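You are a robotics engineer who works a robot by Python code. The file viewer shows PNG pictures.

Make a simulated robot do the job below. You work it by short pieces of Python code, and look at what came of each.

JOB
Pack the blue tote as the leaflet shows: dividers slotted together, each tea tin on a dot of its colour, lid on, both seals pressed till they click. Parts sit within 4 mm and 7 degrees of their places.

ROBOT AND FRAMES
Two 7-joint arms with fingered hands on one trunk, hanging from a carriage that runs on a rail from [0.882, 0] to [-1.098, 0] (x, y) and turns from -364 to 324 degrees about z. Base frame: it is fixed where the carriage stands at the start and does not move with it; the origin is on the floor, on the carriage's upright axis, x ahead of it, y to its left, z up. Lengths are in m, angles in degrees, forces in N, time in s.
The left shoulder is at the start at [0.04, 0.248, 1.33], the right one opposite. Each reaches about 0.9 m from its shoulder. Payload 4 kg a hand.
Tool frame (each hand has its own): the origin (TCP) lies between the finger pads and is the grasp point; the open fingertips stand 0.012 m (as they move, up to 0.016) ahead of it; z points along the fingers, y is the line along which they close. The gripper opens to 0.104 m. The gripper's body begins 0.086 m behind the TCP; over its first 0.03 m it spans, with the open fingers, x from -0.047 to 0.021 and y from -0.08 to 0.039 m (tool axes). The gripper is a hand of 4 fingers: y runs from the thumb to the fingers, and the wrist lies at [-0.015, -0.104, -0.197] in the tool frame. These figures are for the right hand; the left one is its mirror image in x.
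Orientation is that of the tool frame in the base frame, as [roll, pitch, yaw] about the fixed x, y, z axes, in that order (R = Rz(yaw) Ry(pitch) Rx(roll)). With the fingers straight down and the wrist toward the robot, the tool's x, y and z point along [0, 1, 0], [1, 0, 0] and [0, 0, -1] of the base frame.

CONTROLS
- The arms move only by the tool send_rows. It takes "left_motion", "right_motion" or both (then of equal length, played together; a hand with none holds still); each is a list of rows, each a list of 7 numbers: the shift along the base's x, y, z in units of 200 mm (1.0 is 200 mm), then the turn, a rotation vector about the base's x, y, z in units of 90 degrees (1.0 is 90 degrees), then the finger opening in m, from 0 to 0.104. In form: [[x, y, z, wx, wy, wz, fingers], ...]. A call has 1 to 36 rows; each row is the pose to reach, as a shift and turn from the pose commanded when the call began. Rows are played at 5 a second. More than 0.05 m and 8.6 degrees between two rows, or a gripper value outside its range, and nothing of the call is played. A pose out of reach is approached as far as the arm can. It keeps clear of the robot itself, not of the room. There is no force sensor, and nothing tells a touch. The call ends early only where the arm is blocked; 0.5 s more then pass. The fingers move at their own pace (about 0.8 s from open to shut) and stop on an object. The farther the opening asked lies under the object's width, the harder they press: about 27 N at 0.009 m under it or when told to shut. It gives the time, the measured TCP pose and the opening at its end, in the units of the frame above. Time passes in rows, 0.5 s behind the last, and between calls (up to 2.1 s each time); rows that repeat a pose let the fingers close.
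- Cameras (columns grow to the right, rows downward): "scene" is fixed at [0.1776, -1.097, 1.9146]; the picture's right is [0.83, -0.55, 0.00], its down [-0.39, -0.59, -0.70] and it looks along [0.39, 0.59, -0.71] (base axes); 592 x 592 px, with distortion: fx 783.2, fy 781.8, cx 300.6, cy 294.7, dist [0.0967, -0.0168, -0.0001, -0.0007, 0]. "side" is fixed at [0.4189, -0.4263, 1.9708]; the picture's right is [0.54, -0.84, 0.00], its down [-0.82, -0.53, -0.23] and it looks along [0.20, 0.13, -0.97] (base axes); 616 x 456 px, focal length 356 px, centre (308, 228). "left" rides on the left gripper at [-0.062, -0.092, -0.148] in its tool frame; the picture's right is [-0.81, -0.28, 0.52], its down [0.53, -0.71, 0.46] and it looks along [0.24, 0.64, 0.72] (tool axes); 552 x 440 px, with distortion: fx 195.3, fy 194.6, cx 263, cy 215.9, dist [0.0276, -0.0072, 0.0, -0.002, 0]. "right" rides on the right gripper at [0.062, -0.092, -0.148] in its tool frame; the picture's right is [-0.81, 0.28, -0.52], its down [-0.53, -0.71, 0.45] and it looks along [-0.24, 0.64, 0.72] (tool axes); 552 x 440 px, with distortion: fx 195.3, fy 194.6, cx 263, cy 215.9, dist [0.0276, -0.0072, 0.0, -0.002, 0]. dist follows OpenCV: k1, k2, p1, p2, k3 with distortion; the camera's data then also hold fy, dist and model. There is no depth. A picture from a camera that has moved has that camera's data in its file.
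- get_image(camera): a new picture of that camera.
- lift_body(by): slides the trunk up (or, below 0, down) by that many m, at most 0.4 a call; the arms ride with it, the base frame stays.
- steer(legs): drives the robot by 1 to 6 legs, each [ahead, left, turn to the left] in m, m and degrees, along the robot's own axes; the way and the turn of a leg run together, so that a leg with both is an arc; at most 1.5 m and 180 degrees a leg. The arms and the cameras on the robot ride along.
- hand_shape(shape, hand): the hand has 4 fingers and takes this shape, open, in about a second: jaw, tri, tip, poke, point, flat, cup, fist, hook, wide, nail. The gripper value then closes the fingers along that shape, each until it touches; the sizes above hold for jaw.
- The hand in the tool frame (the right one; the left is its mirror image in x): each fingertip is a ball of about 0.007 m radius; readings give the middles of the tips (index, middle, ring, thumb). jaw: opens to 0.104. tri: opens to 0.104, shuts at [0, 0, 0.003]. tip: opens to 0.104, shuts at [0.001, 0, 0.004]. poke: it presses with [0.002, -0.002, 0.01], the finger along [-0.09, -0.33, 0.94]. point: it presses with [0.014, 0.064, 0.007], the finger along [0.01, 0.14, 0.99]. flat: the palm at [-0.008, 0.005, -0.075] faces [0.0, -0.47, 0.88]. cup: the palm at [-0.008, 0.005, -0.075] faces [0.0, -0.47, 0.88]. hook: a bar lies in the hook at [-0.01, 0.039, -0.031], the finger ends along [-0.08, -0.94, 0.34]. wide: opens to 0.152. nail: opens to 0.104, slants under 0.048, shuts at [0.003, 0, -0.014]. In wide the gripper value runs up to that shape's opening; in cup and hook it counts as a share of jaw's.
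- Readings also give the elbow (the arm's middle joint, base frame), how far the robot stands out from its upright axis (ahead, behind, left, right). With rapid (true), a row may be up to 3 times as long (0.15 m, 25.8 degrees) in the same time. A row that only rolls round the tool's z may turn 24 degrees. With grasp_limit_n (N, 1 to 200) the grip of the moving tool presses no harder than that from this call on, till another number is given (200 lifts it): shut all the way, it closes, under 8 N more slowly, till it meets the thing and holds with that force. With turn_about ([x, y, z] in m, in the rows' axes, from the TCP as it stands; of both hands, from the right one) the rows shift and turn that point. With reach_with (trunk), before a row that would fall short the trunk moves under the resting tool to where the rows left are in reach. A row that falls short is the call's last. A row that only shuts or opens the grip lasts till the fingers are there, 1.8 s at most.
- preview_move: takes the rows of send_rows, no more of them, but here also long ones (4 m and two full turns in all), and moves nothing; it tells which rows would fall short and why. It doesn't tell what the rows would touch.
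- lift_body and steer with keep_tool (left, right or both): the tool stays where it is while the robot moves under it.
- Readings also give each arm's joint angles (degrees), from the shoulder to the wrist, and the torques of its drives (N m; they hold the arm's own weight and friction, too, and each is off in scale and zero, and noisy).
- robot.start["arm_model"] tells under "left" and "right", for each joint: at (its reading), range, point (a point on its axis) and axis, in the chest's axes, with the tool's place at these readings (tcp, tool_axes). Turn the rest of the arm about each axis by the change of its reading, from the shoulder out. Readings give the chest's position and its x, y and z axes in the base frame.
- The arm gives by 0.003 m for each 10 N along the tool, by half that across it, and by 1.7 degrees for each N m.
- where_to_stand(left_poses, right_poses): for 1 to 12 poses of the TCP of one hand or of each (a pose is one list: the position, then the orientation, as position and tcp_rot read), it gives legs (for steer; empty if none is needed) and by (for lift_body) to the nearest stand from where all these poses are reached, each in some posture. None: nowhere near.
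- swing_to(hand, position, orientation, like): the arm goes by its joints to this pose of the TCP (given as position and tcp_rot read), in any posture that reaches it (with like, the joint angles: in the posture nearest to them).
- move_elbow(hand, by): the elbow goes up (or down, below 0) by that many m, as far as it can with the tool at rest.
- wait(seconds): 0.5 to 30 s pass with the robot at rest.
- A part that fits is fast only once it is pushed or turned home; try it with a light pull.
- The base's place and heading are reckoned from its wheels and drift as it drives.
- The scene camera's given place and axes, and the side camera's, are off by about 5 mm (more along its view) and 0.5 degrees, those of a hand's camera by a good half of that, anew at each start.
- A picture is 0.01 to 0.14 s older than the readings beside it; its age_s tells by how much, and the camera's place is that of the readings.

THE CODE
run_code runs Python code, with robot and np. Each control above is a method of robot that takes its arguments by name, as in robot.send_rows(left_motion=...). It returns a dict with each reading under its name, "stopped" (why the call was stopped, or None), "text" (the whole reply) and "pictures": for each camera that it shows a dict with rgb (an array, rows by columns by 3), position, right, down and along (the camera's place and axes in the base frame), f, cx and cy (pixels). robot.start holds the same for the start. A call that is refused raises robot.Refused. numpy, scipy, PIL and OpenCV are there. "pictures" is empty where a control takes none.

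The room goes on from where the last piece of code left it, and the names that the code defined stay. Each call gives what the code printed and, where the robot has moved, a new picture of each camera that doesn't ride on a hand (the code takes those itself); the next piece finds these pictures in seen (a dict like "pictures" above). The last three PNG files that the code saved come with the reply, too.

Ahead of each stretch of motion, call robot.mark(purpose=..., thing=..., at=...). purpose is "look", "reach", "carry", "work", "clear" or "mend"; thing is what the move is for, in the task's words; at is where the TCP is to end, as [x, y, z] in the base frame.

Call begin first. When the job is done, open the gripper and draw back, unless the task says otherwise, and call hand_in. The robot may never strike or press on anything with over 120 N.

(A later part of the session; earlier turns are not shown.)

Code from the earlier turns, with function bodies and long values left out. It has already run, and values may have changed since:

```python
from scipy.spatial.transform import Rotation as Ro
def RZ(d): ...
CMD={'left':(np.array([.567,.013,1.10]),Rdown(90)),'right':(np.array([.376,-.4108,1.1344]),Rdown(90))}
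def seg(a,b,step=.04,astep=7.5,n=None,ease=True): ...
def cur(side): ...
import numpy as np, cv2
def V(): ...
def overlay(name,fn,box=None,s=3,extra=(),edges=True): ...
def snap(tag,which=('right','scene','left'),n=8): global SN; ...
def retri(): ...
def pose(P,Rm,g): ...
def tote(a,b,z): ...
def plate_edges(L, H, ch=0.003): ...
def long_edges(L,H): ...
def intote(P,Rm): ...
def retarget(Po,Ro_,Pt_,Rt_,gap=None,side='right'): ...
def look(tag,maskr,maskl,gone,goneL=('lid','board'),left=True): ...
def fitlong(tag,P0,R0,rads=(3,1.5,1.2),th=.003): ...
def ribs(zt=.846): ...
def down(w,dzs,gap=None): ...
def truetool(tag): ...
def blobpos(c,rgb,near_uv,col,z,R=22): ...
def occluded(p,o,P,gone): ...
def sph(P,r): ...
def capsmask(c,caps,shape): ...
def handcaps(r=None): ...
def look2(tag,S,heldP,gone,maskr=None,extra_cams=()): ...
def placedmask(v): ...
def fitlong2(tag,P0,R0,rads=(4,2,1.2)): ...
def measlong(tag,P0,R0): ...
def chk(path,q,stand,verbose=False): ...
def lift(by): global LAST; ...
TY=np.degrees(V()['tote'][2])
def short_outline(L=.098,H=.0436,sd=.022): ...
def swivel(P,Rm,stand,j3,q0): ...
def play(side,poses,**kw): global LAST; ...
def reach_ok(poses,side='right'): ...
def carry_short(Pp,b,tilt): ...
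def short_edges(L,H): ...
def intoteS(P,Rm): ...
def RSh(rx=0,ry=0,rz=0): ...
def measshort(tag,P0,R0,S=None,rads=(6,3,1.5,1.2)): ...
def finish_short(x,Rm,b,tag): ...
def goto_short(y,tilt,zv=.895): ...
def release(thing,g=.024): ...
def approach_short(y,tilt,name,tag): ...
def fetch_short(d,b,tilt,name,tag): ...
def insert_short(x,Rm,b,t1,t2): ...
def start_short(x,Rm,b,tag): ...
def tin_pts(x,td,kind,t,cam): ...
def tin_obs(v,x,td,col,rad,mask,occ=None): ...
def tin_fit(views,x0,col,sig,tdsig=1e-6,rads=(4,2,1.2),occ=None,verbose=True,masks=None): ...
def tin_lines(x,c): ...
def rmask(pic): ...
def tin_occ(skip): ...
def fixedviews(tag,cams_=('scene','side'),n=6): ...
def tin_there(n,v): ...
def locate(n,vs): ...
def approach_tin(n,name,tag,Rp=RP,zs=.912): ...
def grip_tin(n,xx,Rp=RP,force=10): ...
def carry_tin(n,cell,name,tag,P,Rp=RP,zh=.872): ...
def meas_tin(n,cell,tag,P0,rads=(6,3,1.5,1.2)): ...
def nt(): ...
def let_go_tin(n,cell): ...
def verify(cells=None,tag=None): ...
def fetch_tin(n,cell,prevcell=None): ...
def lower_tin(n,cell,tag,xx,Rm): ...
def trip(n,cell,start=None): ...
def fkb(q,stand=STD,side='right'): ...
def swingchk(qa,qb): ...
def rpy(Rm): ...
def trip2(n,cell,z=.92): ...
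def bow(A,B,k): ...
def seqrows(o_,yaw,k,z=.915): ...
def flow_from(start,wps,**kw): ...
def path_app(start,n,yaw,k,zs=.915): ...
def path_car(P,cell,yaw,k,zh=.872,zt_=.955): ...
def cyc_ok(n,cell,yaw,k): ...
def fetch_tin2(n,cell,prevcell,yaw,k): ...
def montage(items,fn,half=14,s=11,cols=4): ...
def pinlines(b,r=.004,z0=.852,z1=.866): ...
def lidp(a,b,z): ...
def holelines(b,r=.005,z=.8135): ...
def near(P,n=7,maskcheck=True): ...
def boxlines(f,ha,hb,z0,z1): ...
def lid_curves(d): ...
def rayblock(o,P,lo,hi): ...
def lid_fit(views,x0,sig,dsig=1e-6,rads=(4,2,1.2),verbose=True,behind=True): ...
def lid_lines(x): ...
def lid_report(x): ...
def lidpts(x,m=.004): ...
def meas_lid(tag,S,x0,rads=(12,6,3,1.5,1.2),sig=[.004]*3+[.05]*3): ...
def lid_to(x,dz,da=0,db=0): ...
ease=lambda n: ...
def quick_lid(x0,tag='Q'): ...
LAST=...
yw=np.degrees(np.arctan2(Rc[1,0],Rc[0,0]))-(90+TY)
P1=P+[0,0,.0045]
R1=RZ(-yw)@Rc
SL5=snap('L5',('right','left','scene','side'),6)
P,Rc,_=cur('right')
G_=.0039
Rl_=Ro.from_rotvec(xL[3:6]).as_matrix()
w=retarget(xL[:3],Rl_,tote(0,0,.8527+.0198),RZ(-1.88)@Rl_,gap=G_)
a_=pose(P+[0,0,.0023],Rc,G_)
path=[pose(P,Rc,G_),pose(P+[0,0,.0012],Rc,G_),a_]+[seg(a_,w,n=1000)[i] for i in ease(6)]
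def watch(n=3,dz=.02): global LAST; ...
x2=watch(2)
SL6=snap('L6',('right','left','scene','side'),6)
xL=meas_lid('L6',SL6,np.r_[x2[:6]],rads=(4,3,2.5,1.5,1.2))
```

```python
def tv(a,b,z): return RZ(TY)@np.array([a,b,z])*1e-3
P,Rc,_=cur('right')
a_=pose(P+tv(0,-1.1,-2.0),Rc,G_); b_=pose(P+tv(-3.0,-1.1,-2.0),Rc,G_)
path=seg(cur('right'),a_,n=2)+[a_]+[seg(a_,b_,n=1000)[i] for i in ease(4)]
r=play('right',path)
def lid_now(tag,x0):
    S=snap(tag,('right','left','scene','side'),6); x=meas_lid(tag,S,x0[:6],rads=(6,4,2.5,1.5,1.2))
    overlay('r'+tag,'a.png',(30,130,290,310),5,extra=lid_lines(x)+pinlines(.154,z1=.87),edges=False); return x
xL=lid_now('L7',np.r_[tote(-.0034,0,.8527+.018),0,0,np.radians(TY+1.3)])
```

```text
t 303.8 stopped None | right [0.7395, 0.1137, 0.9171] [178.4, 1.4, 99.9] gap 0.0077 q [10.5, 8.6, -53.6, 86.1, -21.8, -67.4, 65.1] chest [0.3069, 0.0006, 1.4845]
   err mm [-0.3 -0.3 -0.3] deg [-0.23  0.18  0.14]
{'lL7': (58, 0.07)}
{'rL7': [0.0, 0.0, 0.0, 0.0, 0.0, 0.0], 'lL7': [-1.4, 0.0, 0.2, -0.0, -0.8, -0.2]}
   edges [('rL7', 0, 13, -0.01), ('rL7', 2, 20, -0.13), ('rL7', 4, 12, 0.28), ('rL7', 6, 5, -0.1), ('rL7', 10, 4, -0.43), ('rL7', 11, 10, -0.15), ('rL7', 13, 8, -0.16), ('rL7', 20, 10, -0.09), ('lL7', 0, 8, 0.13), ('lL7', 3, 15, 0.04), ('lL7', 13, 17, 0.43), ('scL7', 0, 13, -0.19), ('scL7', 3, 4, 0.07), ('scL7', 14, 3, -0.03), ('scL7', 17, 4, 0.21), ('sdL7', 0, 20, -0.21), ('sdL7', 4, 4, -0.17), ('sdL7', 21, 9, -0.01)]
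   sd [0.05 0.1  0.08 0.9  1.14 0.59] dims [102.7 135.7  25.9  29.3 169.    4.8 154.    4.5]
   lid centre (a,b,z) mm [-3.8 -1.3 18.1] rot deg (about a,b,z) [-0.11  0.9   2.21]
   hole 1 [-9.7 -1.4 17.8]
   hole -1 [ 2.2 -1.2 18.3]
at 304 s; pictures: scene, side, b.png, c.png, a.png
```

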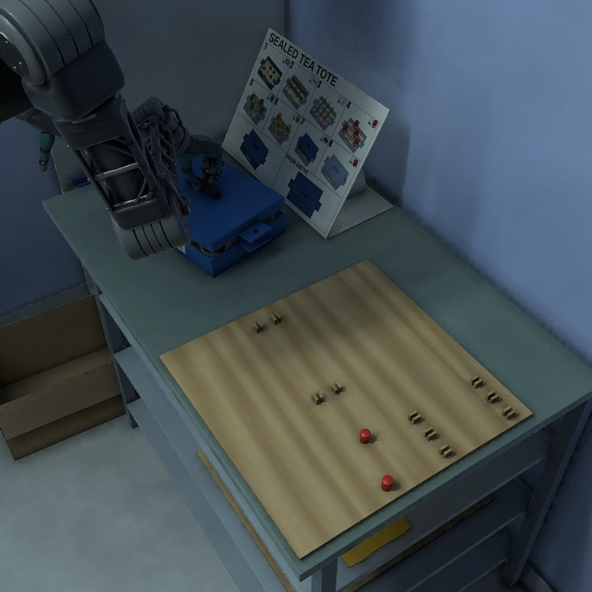

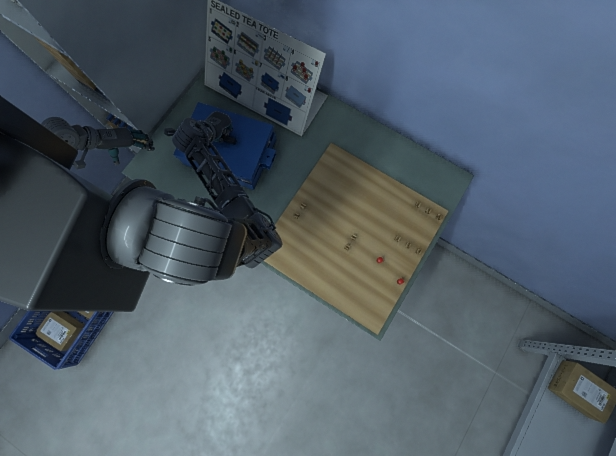

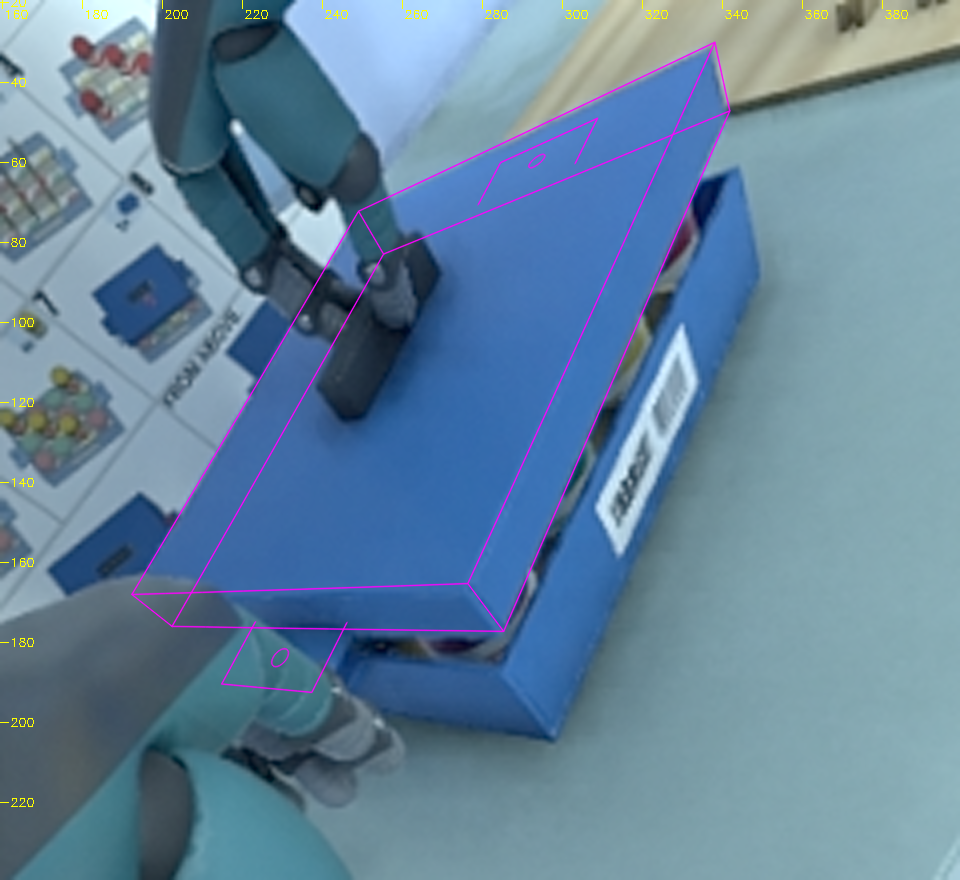

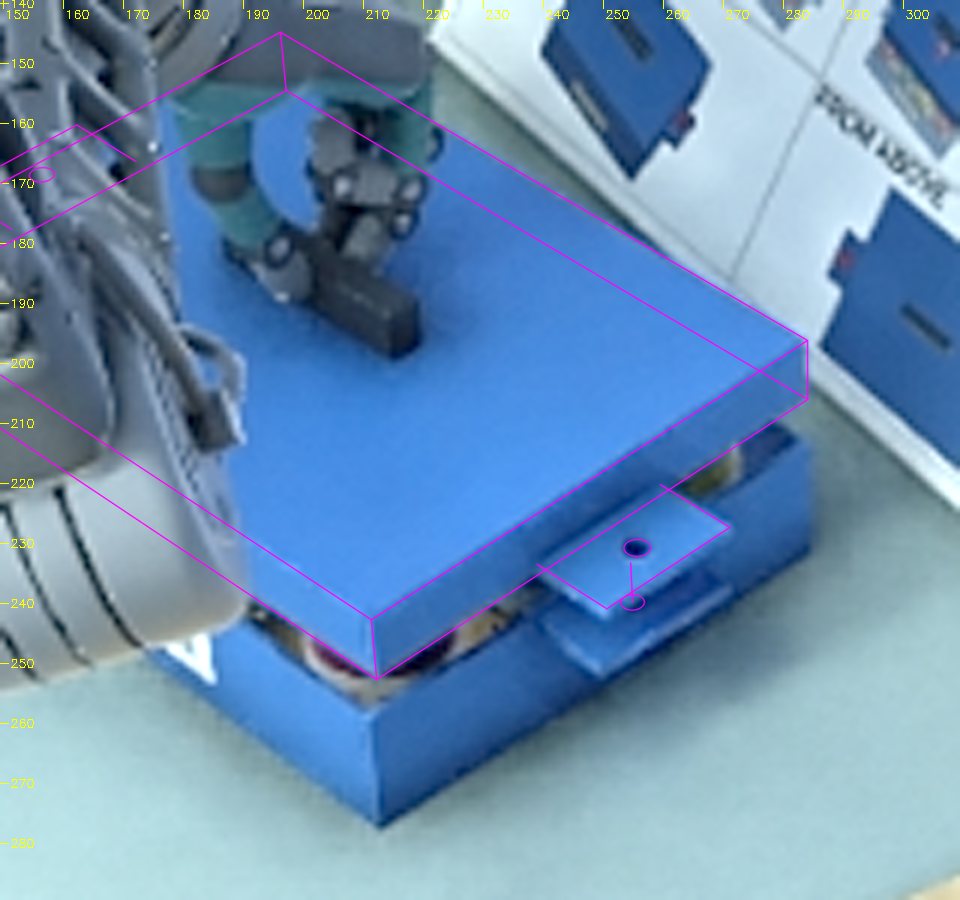

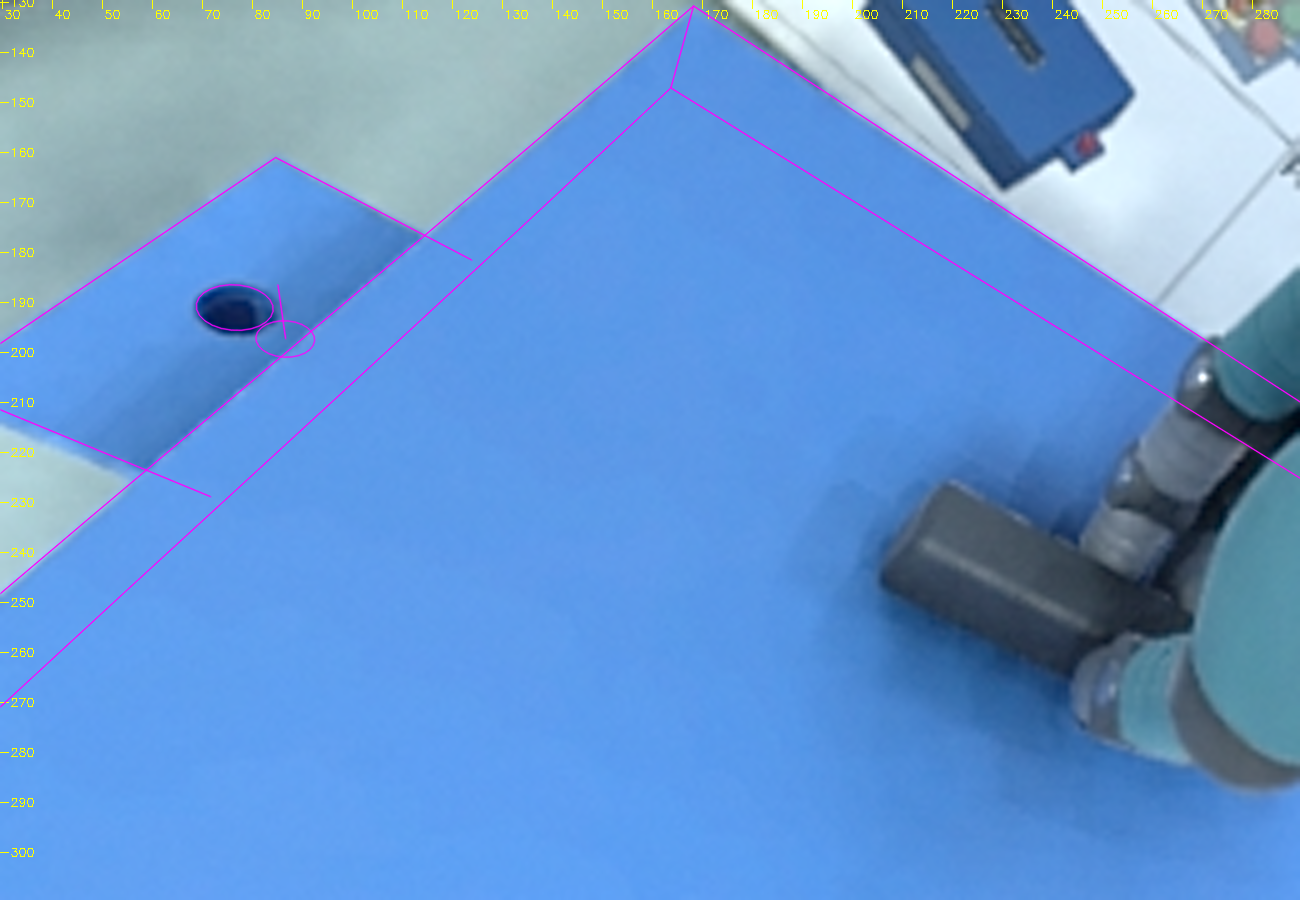

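```python
def lid_by_holes(x,hl,hr,roll_b=0.):
    L_=tote(0,.154,.8527)+tv(*hl); R_=tote(0,-.154,.8527)+tv(*hr); ey=(L_-R_)/np.linalg.norm(L_-R_); ex=np.cross(ey,[0,0,1]); ex/=np.linalg.norm(ex); ez=np.cross(ex,ey)
    return retarget(x[:3],Ro.from_rotvec(x[3:6]).as_matrix(),(L_+R_)/2,np.c_[ex,ey,ez]@Ro.from_euler('y',roll_b,degrees=True).as_matrix())
wB=lid_by_holes(xL,(-9,-.6,19),(1.2,-.6,11.5),.6); wC=lid_by_holes(xL,(0,0,19),(0,0,11.5),.2)
path=[seg(cur('right'),wB,n=1000)[i] for i in ease(4)]+[seg(wB,wC,n=1000)[i] for i in ease(7)]
r=play('right',path)
xL=lid_now('L8',np.r_[tote(0,0,.8527+.015),(RZ(TY)@[.024,0,0])[:2],np.radians(TY)])
```

```text
t 306.1 stopped None | right [0.7427, 0.1145, 0.9162] [177.7, -0.2, 97.9] gap 0.0078 q [9.8, 8.3, -52.8, 85.7, -23.1, -66.6, 67.6] chest [0.3069, 0.0006, 1.4845]
   err mm [-0.3 -0.1  1.5] deg [-0.14  0.09  0.38]
{'lL8': (61, 0.07)}
{'rL8': [0.0, 0.0, 0.0, 0.0, 0.0, 0.0], 'lL8': [-1.5, 0.3, 0.2, -0.1, -0.9, -0.3]}
   edges [('rL8', 0, 13, -0.1), ('rL8', 2, 20, 0.02), ('rL8', 4, 11, 0.01), ('rL8', 6, 5, -0.05), ('rL8', 10, 3, -0.54), ('rL8', 11, 10, -0.39), ('rL8', 13, 8, -0.49), ('rL8', 20, 10, -0.31), ('lL8', 0, 8, 0.42), ('lL8', 3, 21, -0.26), ('lL8', 8, 2, -1.11), ('lL8', 13, 17, 0.09), ('scL8', 0, 12, 0.0), ('scL8', 3, 4, -0.12), ('scL8', 14, 2, -0.38), ('scL8', 17, 4, -0.45), ('sdL8', 0, 18, -0.07), ('sdL8', 4, 4, 0.52), ('sdL8', 15, 2, -0.46), ('sdL8', 21, 7, -0.43)]
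   sd [0.05 0.1  0.08 0.91 1.11 0.58] dims [102.7 135.7  25.9  29.3 169.    4.8 154.    4.5]
   lid centre (a,b,z) mm [-2.1  0.5 17.7] rot deg (about a,b,z) [0.28 2.83 1.88]
   hole 1 [-7.1  0.4 18.5]
   hole -1 [ 2.9  0.6 16.8]
at 306 s; pictures: scene, side, b.png, c.png, a.png
```

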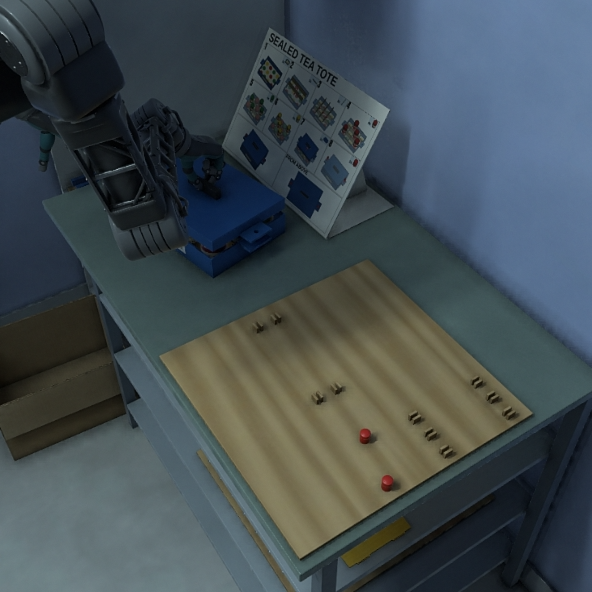

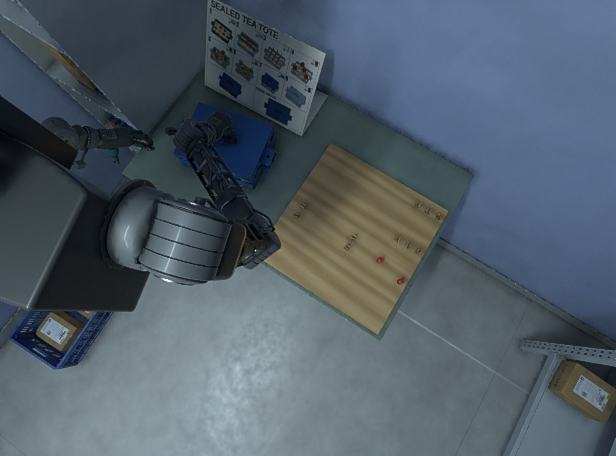

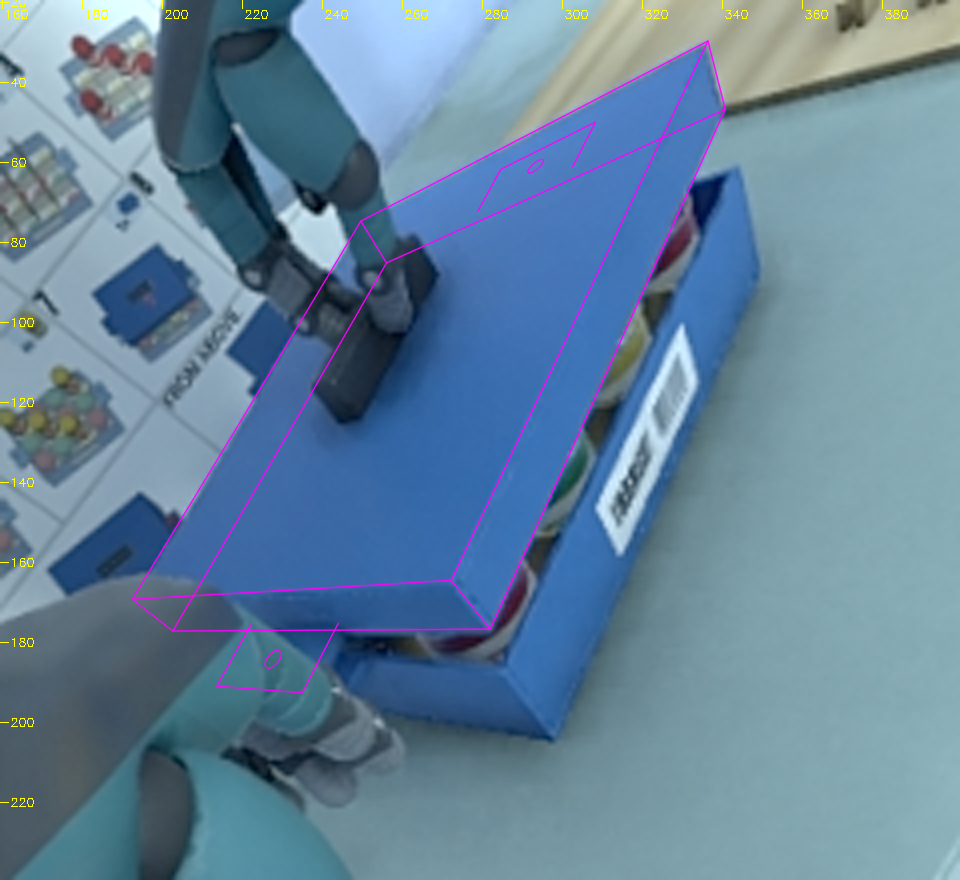

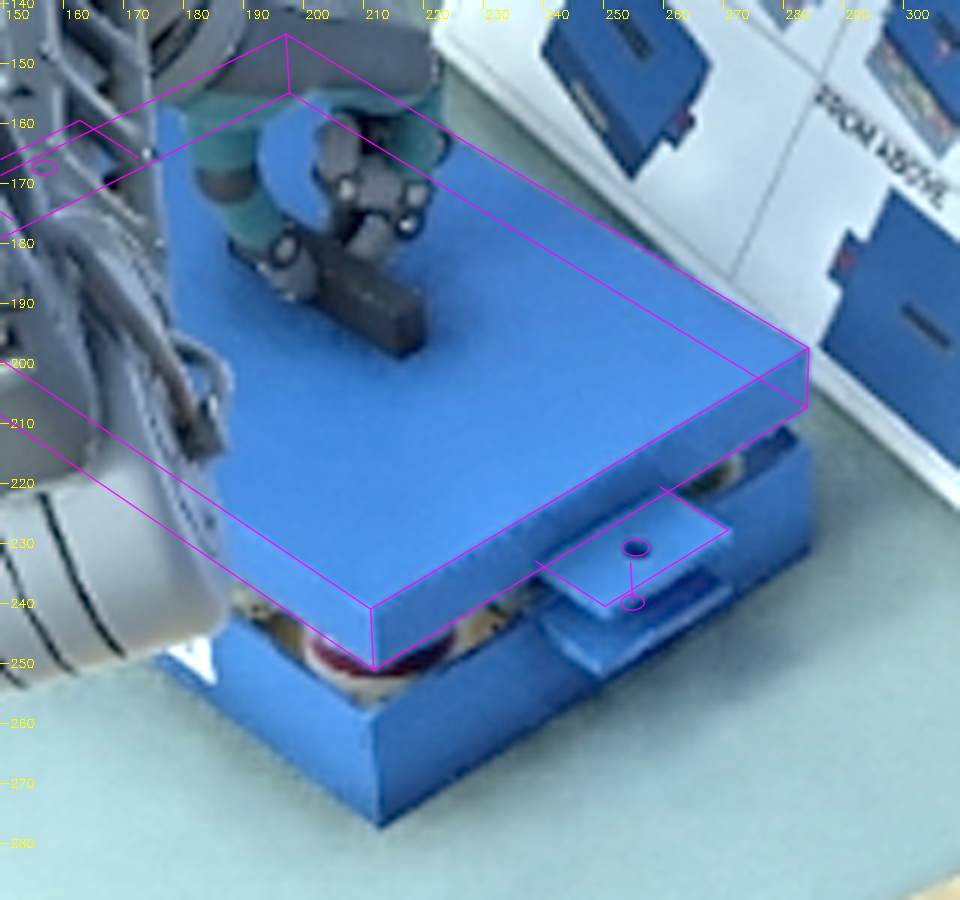

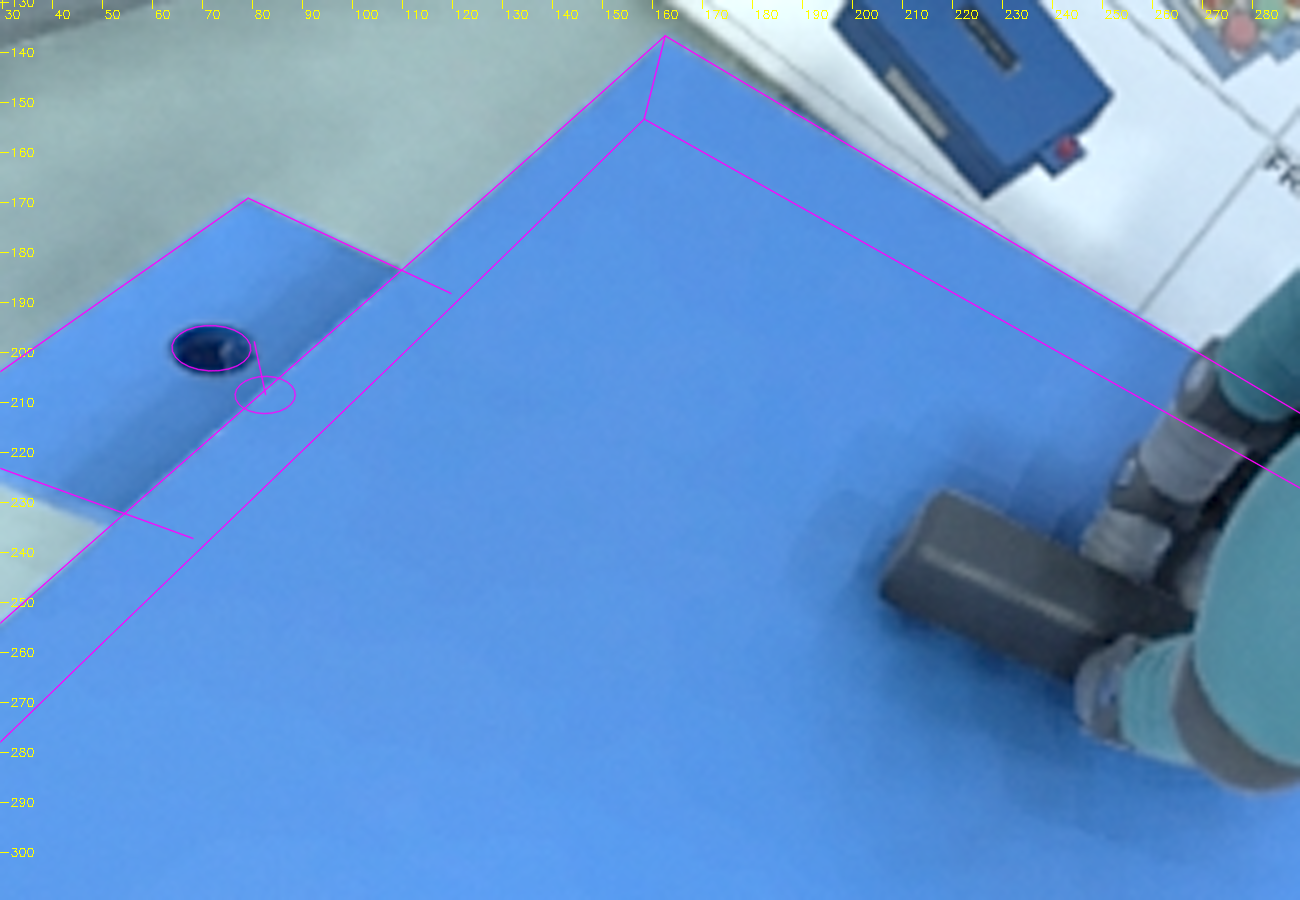

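```python
P,Rc,_=cur('right')
Rn=Ro.from_rotvec(RZ(TY)@[np.radians(-1.4),0,0]).as_matrix()@Rc
w=pose(P+tv(0,0,5.5),Rn,G_)
path=[seg(cur('right'),w,n=1000)[i] for i in ease(4)]+[w]
r=play('right',path)
x2=watch(3,.0205)
xL=lid_now('L9',x2)
```

```text
t 307.2 stopped None | right [0.742, 0.1144, 0.9192] [177.6, 1.1, 97.4] gap 0.0078 q [10.6, 8.1, -53.8, 85.7, -23.2, -68.5, 67.7] chest [0.3068, 0.0006, 1.4847]
   err mm [-1.  -0.2 -1. ] deg [-0.05  0.11 -0.13]
307.2 44 [-0.8 -0.8 20.1] [-1.18  0.83 -0.63] [[0.0082, 0.0102, 0.004], [-0.0076, 0.0104, 0.0047], [-0.0248, -0.0041, -0.0651], [-0.0006, -0.0151, 0.0024]] 0.0078
307.7 44 [-0.8 -0.7 19.9] [-0.9   0.83 -0.4 ] [[0.0082, 0.0102, 0.004], [-0.0076, 0.0104, 0.0047], [-0.0248, -0.0041, -0.0651], [-0.0006, -0.0151, 0.0024]] 0.0078
308.2 43 [-0.8 -1.  19.9] [-1.29  0.87 -0.46] [[0.0082, 0.0102, 0.004], [-0.0076, 0.0104, 0.0047], [-0.0248, -0.0041, -0.0651], [-0.0006, -0.0151, 0.0024]] 0.0078
{'lL9': (57, 0.07)}
{'rL9': [0.0, 0.0, 0.0, 0.0, 0.0, 0.0], 'lL9': [-1.4, 0.2, 0.2, -0.1, -0.8, -0.3]}
   edges [('rL9', 0, 13, 0.07), ('rL9', 2, 19, -0.07), ('rL9', 4, 12, 0.15), ('rL9', 6, 5, -0.16), ('rL9', 11, 10, -0.34), ('rL9', 13, 8, 0.07), ('rL9', 20, 10, 0.03), ('lL9', 0, 8, 0.13), ('lL9', 3, 21, -0.08), ('lL9', 8, 2, -0.79), ('lL9', 13, 18, -0.04), ('scL9', 0, 15, -0.09), ('scL9', 3, 4, -0.0), ('scL9', 14, 3, -0.45), ('scL9', 15, 2, -0.41), ('scL9', 17, 7, -0.26), ('sdL9', 0, 20, -0.09), ('sdL9', 4, 5, 0.15), ('sdL9', 21, 5, -0.62)]
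   sd [0.05 0.09 0.07 0.82 0.98 0.59] dims [102.7 135.7  25.9  29.3 169.    4.8 154.    4.5]
   lid centre (a,b,z) mm [-0.7 -1.  19.9] rot deg (about a,b,z) [-1.4   0.72 -0.41]
   hole 1 [ 0.3 -1.  16.1]
   hole -1 [-1.8 -0.9 23.6]
at 308 s; pictures: scene, side, b.png, c.png, a.png
```

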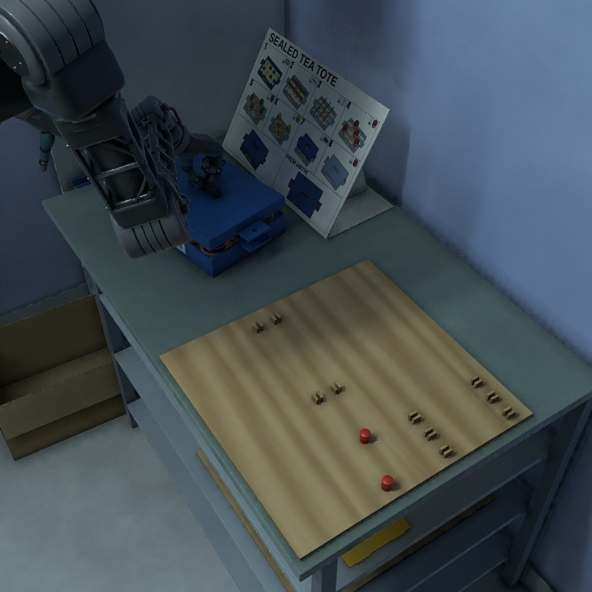

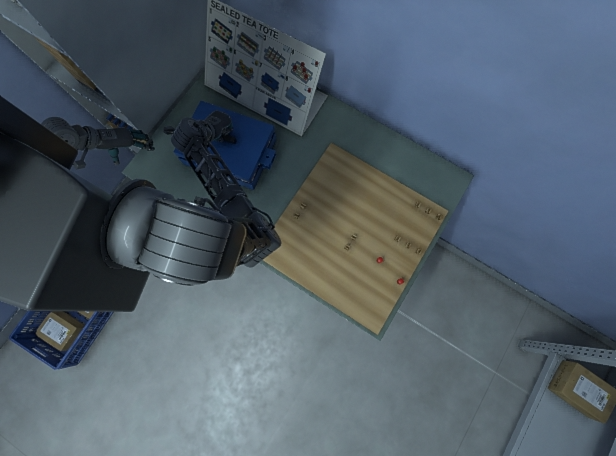

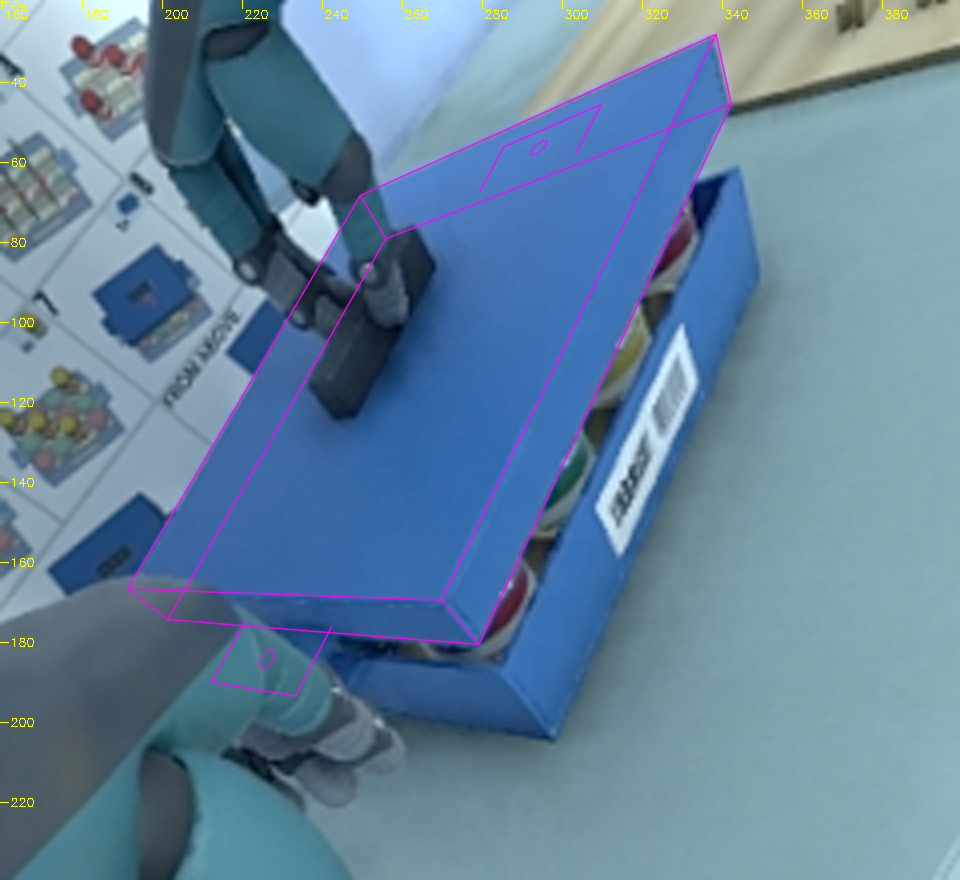

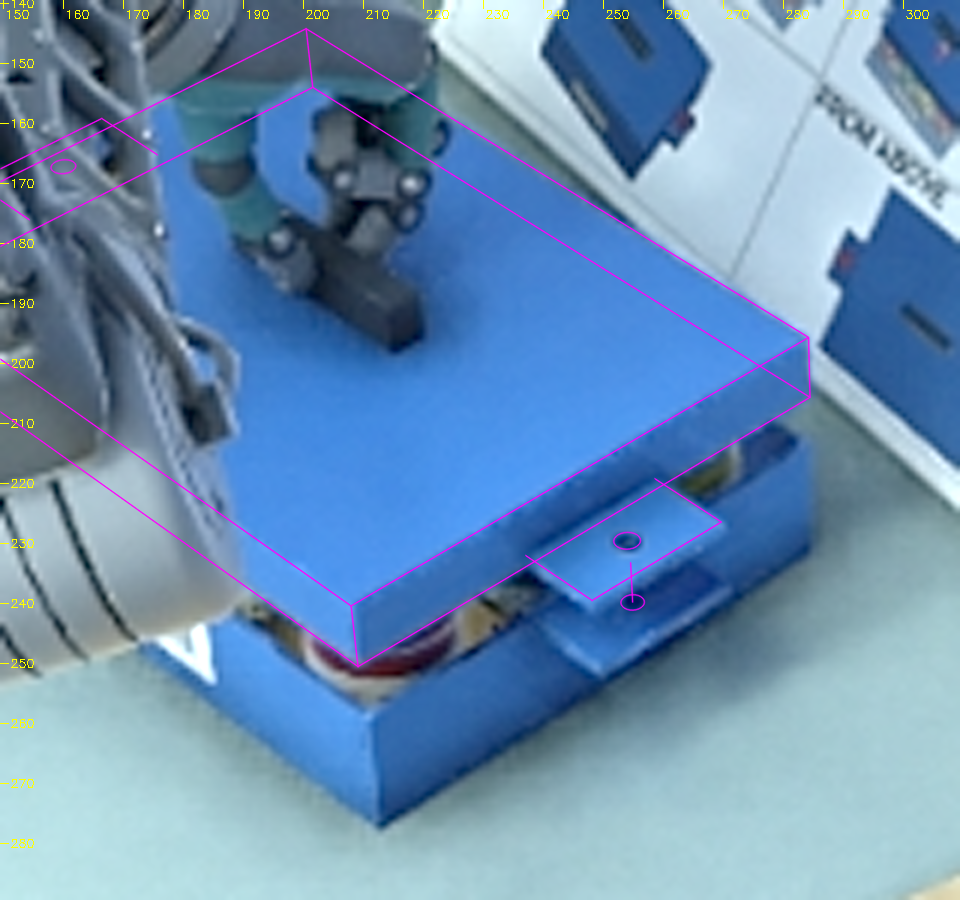

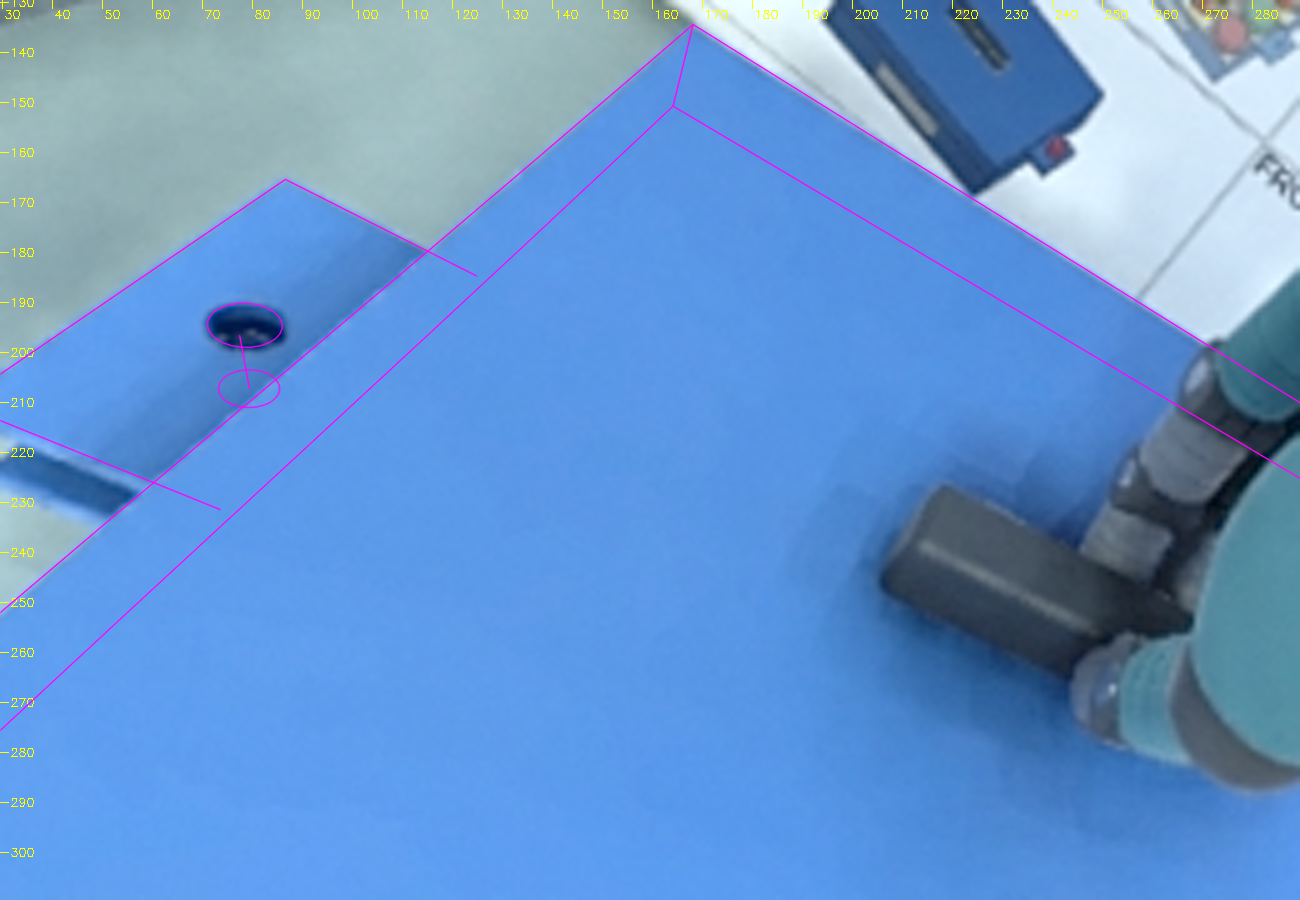

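```python
robot.mark(purpose='carry',thing='lid',at=list(map(float,tote(0,0,.899))))
w1=lid_by_holes(xL,(0,0,14.5),(0,0,20),.3); w2=lid_by_holes(xL,(0,0,9),(0,0,9.5),0.)
path=[seg(cur('right'),w1,n=1000)[i] for i in ease(4)]+[seg(w1,w2,n=1000)[i] for i in ease(6)]
r=play('right',path)
xL=lid_now('L10',np.r_[tote(0,0,.8527+.0095),0,0,np.radians(TY)])
```

```text
t 310.7 stopped None | right [0.7428, 0.1143, 0.9091] [176.9, -0.3, 98.0] gap 0.0078 q [10.1, 8.5, -53.7, 84.5, -23.7, -65.3, 69.2] chest [0.3069, 0.0006, 1.4847]
   err mm [-0.3 -0.3 -0.5] deg [0.01 0.04 0.07]
{'lL10': (62, 0.08)}
{'rL10': [0.0, 0.0, 0.0, 0.0, 0.0, 0.0], 'lL10': [-1.4, 0.2, 0.2, -0.1, -0.8, -0.2]}
   edges [('rL10', 0, 13, -0.02), ('rL10', 2, 18, -0.04), ('rL10', 4, 12, -0.02), ('rL10', 6, 5, -0.05), ('rL10', 11, 10, -0.29), ('rL10', 13, 8, -0.04), ('rL10', 20, 10, -0.14), ('lL10', 0, 8, 0.16), ('lL10', 3, 6, -0.23), ('lL10', 13, 17, 0.05), ('scL10', 0, 13, 0.0), ('sdL10', 0, 23, -0.04), ('sdL10', 4, 6, 0.15), ('sdL10', 15, 3, -0.14), ('sdL10', 19, 3, -0.53), ('sdL10', 21, 10, -0.22)]
   sd [0.05 0.11 0.08 1.   1.21 0.64] dims [102.7 135.7  25.9  29.3 169.    4.8 154.    4.5]
   lid centre (a,b,z) mm [ 0.7 -0.4  9.6] rot deg (about a,b,z) [ 0.07  0.21 -0.  ]
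   hole 1 [ 0.8 -0.4  9.8]
   hole -1 [ 0.7 -0.4  9.4]
at 311 s; pictures: scene, side, b.png, c.png, a.png
```

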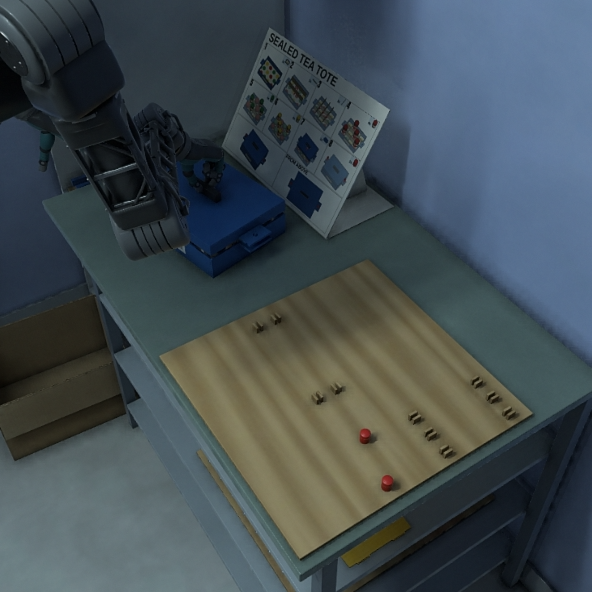

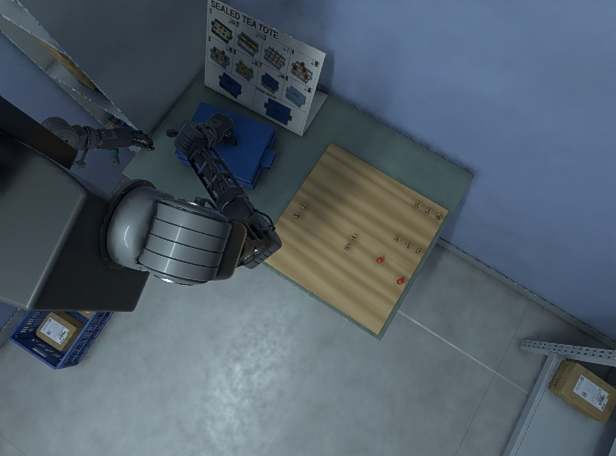

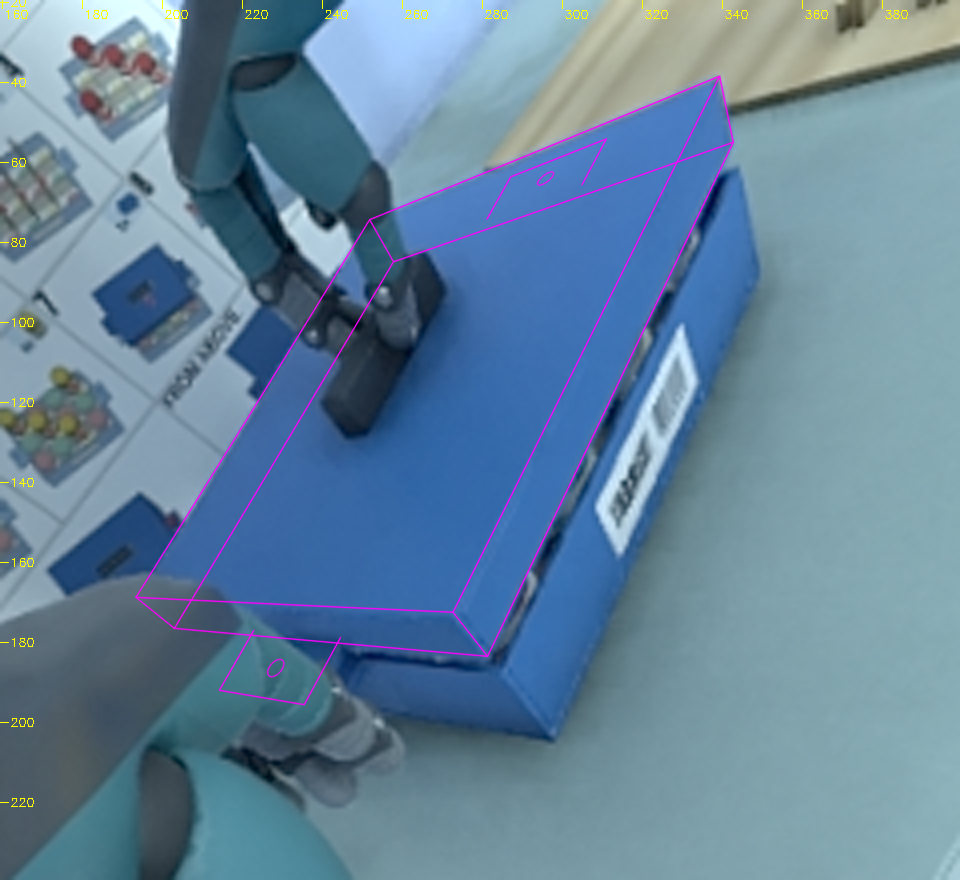

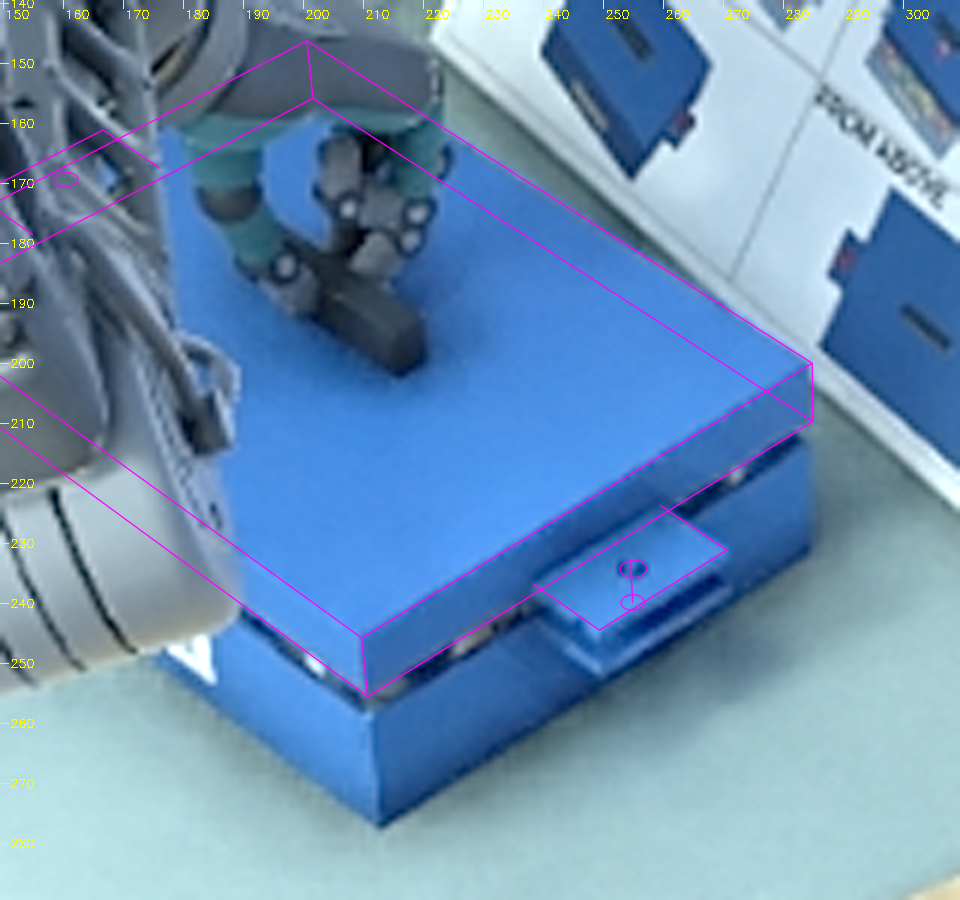

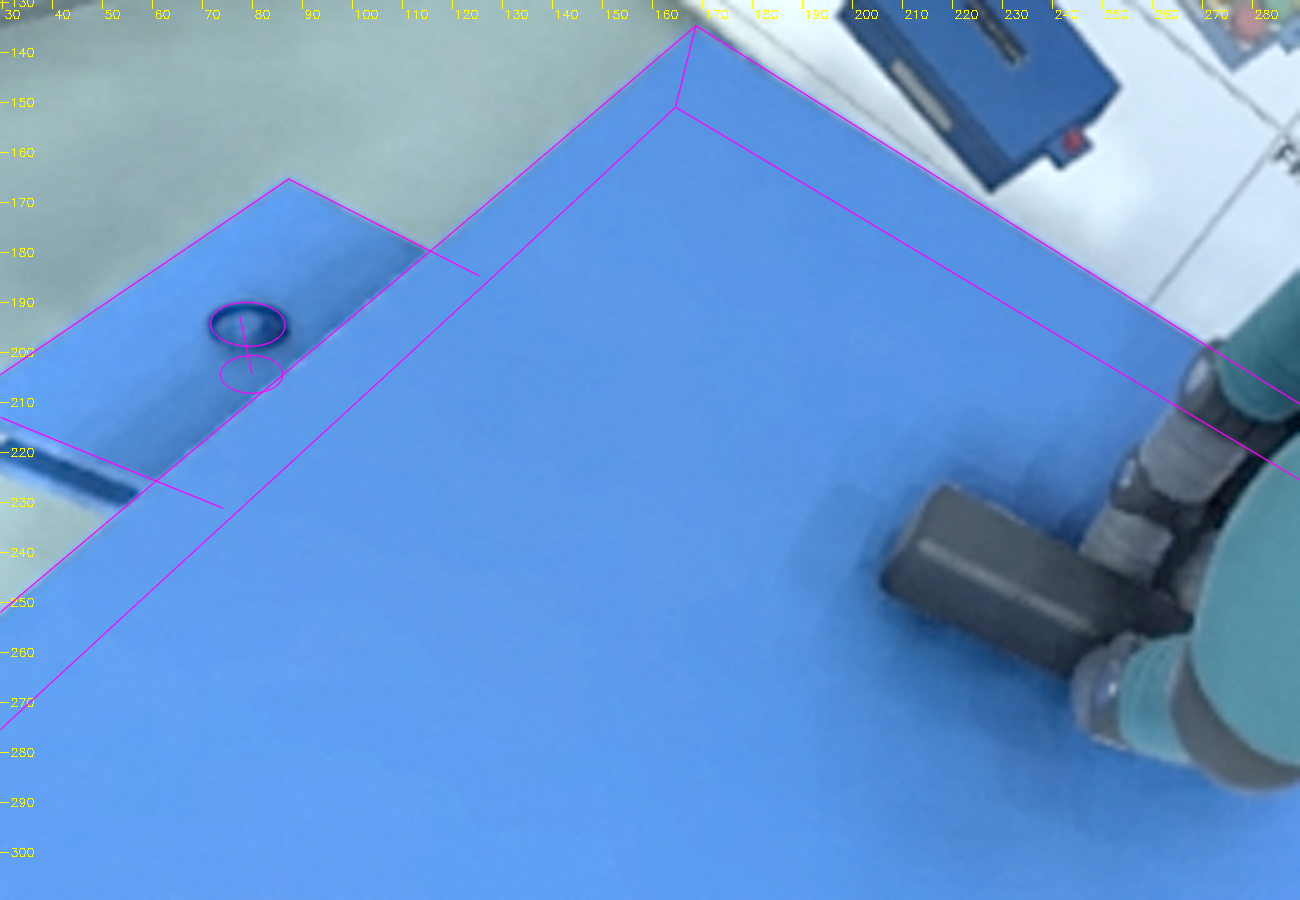

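```python
w=lid_by_holes(xL,(.3,-.1,-3),(.3,-.1,-3),0.)
path=[seg(cur('right'),w,n=1000)[i] for i in ease(6)]
r=play('right',path)
xL=lid_now('L11',np.r_[tote(0,0,.8527),0,0,np.radians(TY)])
```

```text
t 312.2 stopped None | right [0.7431, 0.1153, 0.9003] [176.6, -0.2, 98.0] gap 0.0081 q [10.1, 8.0, -53.9, 82.4, -24.9, -63.8, 70.2] chest [0.307, 0.0004, 1.4848]
   err mm [0.6 0.5 3.2] deg [-0.02 -0.05  0.07]
{'lL11': (62, 0.09)}
{'rL11': [0.0, 0.0, 0.0, 0.0, 0.0, 0.0], 'lL11': [-1.4, 0.1, 0.2, -0.1, -0.8, -0.3]}
   edges [('rL11', 0, 13, 0.2), ('rL11', 2, 18, -0.08), ('rL11', 4, 12, 0.15), ('rL11', 6, 5, 0.09), ('rL11', 11, 10, -0.21), ('rL11', 13, 8, 0.17), ('rL11', 20, 10, 0.08), ('lL11', 0, 8, 0.07), ('lL11', 13, 17, -0.04), ('scL11', 0, 15, -0.17), ('sdL11', 0, 24, -0.17), ('sdL11', 4, 6, -0.07), ('sdL11', 15, 3, -0.38), ('sdL11', 19, 4, -0.81), ('sdL11', 21, 10, -0.35)]
   sd [0.05 0.11 0.09 1.07 1.34 0.68] dims [102.7 135.7  25.9  29.3 169.    4.8 154.    4.5]
   lid centre (a,b,z) mm [ 0.3 -0.1  0.9] rot deg (about a,b,z) [ 0.09 -0.1   0.02]
   hole 1 [ 0.3 -0.1  1.2]
   hole -1 [ 0.4 -0.1  0.7]
at 312 s; pictures: scene, side, b.png, c.png, a.png
```

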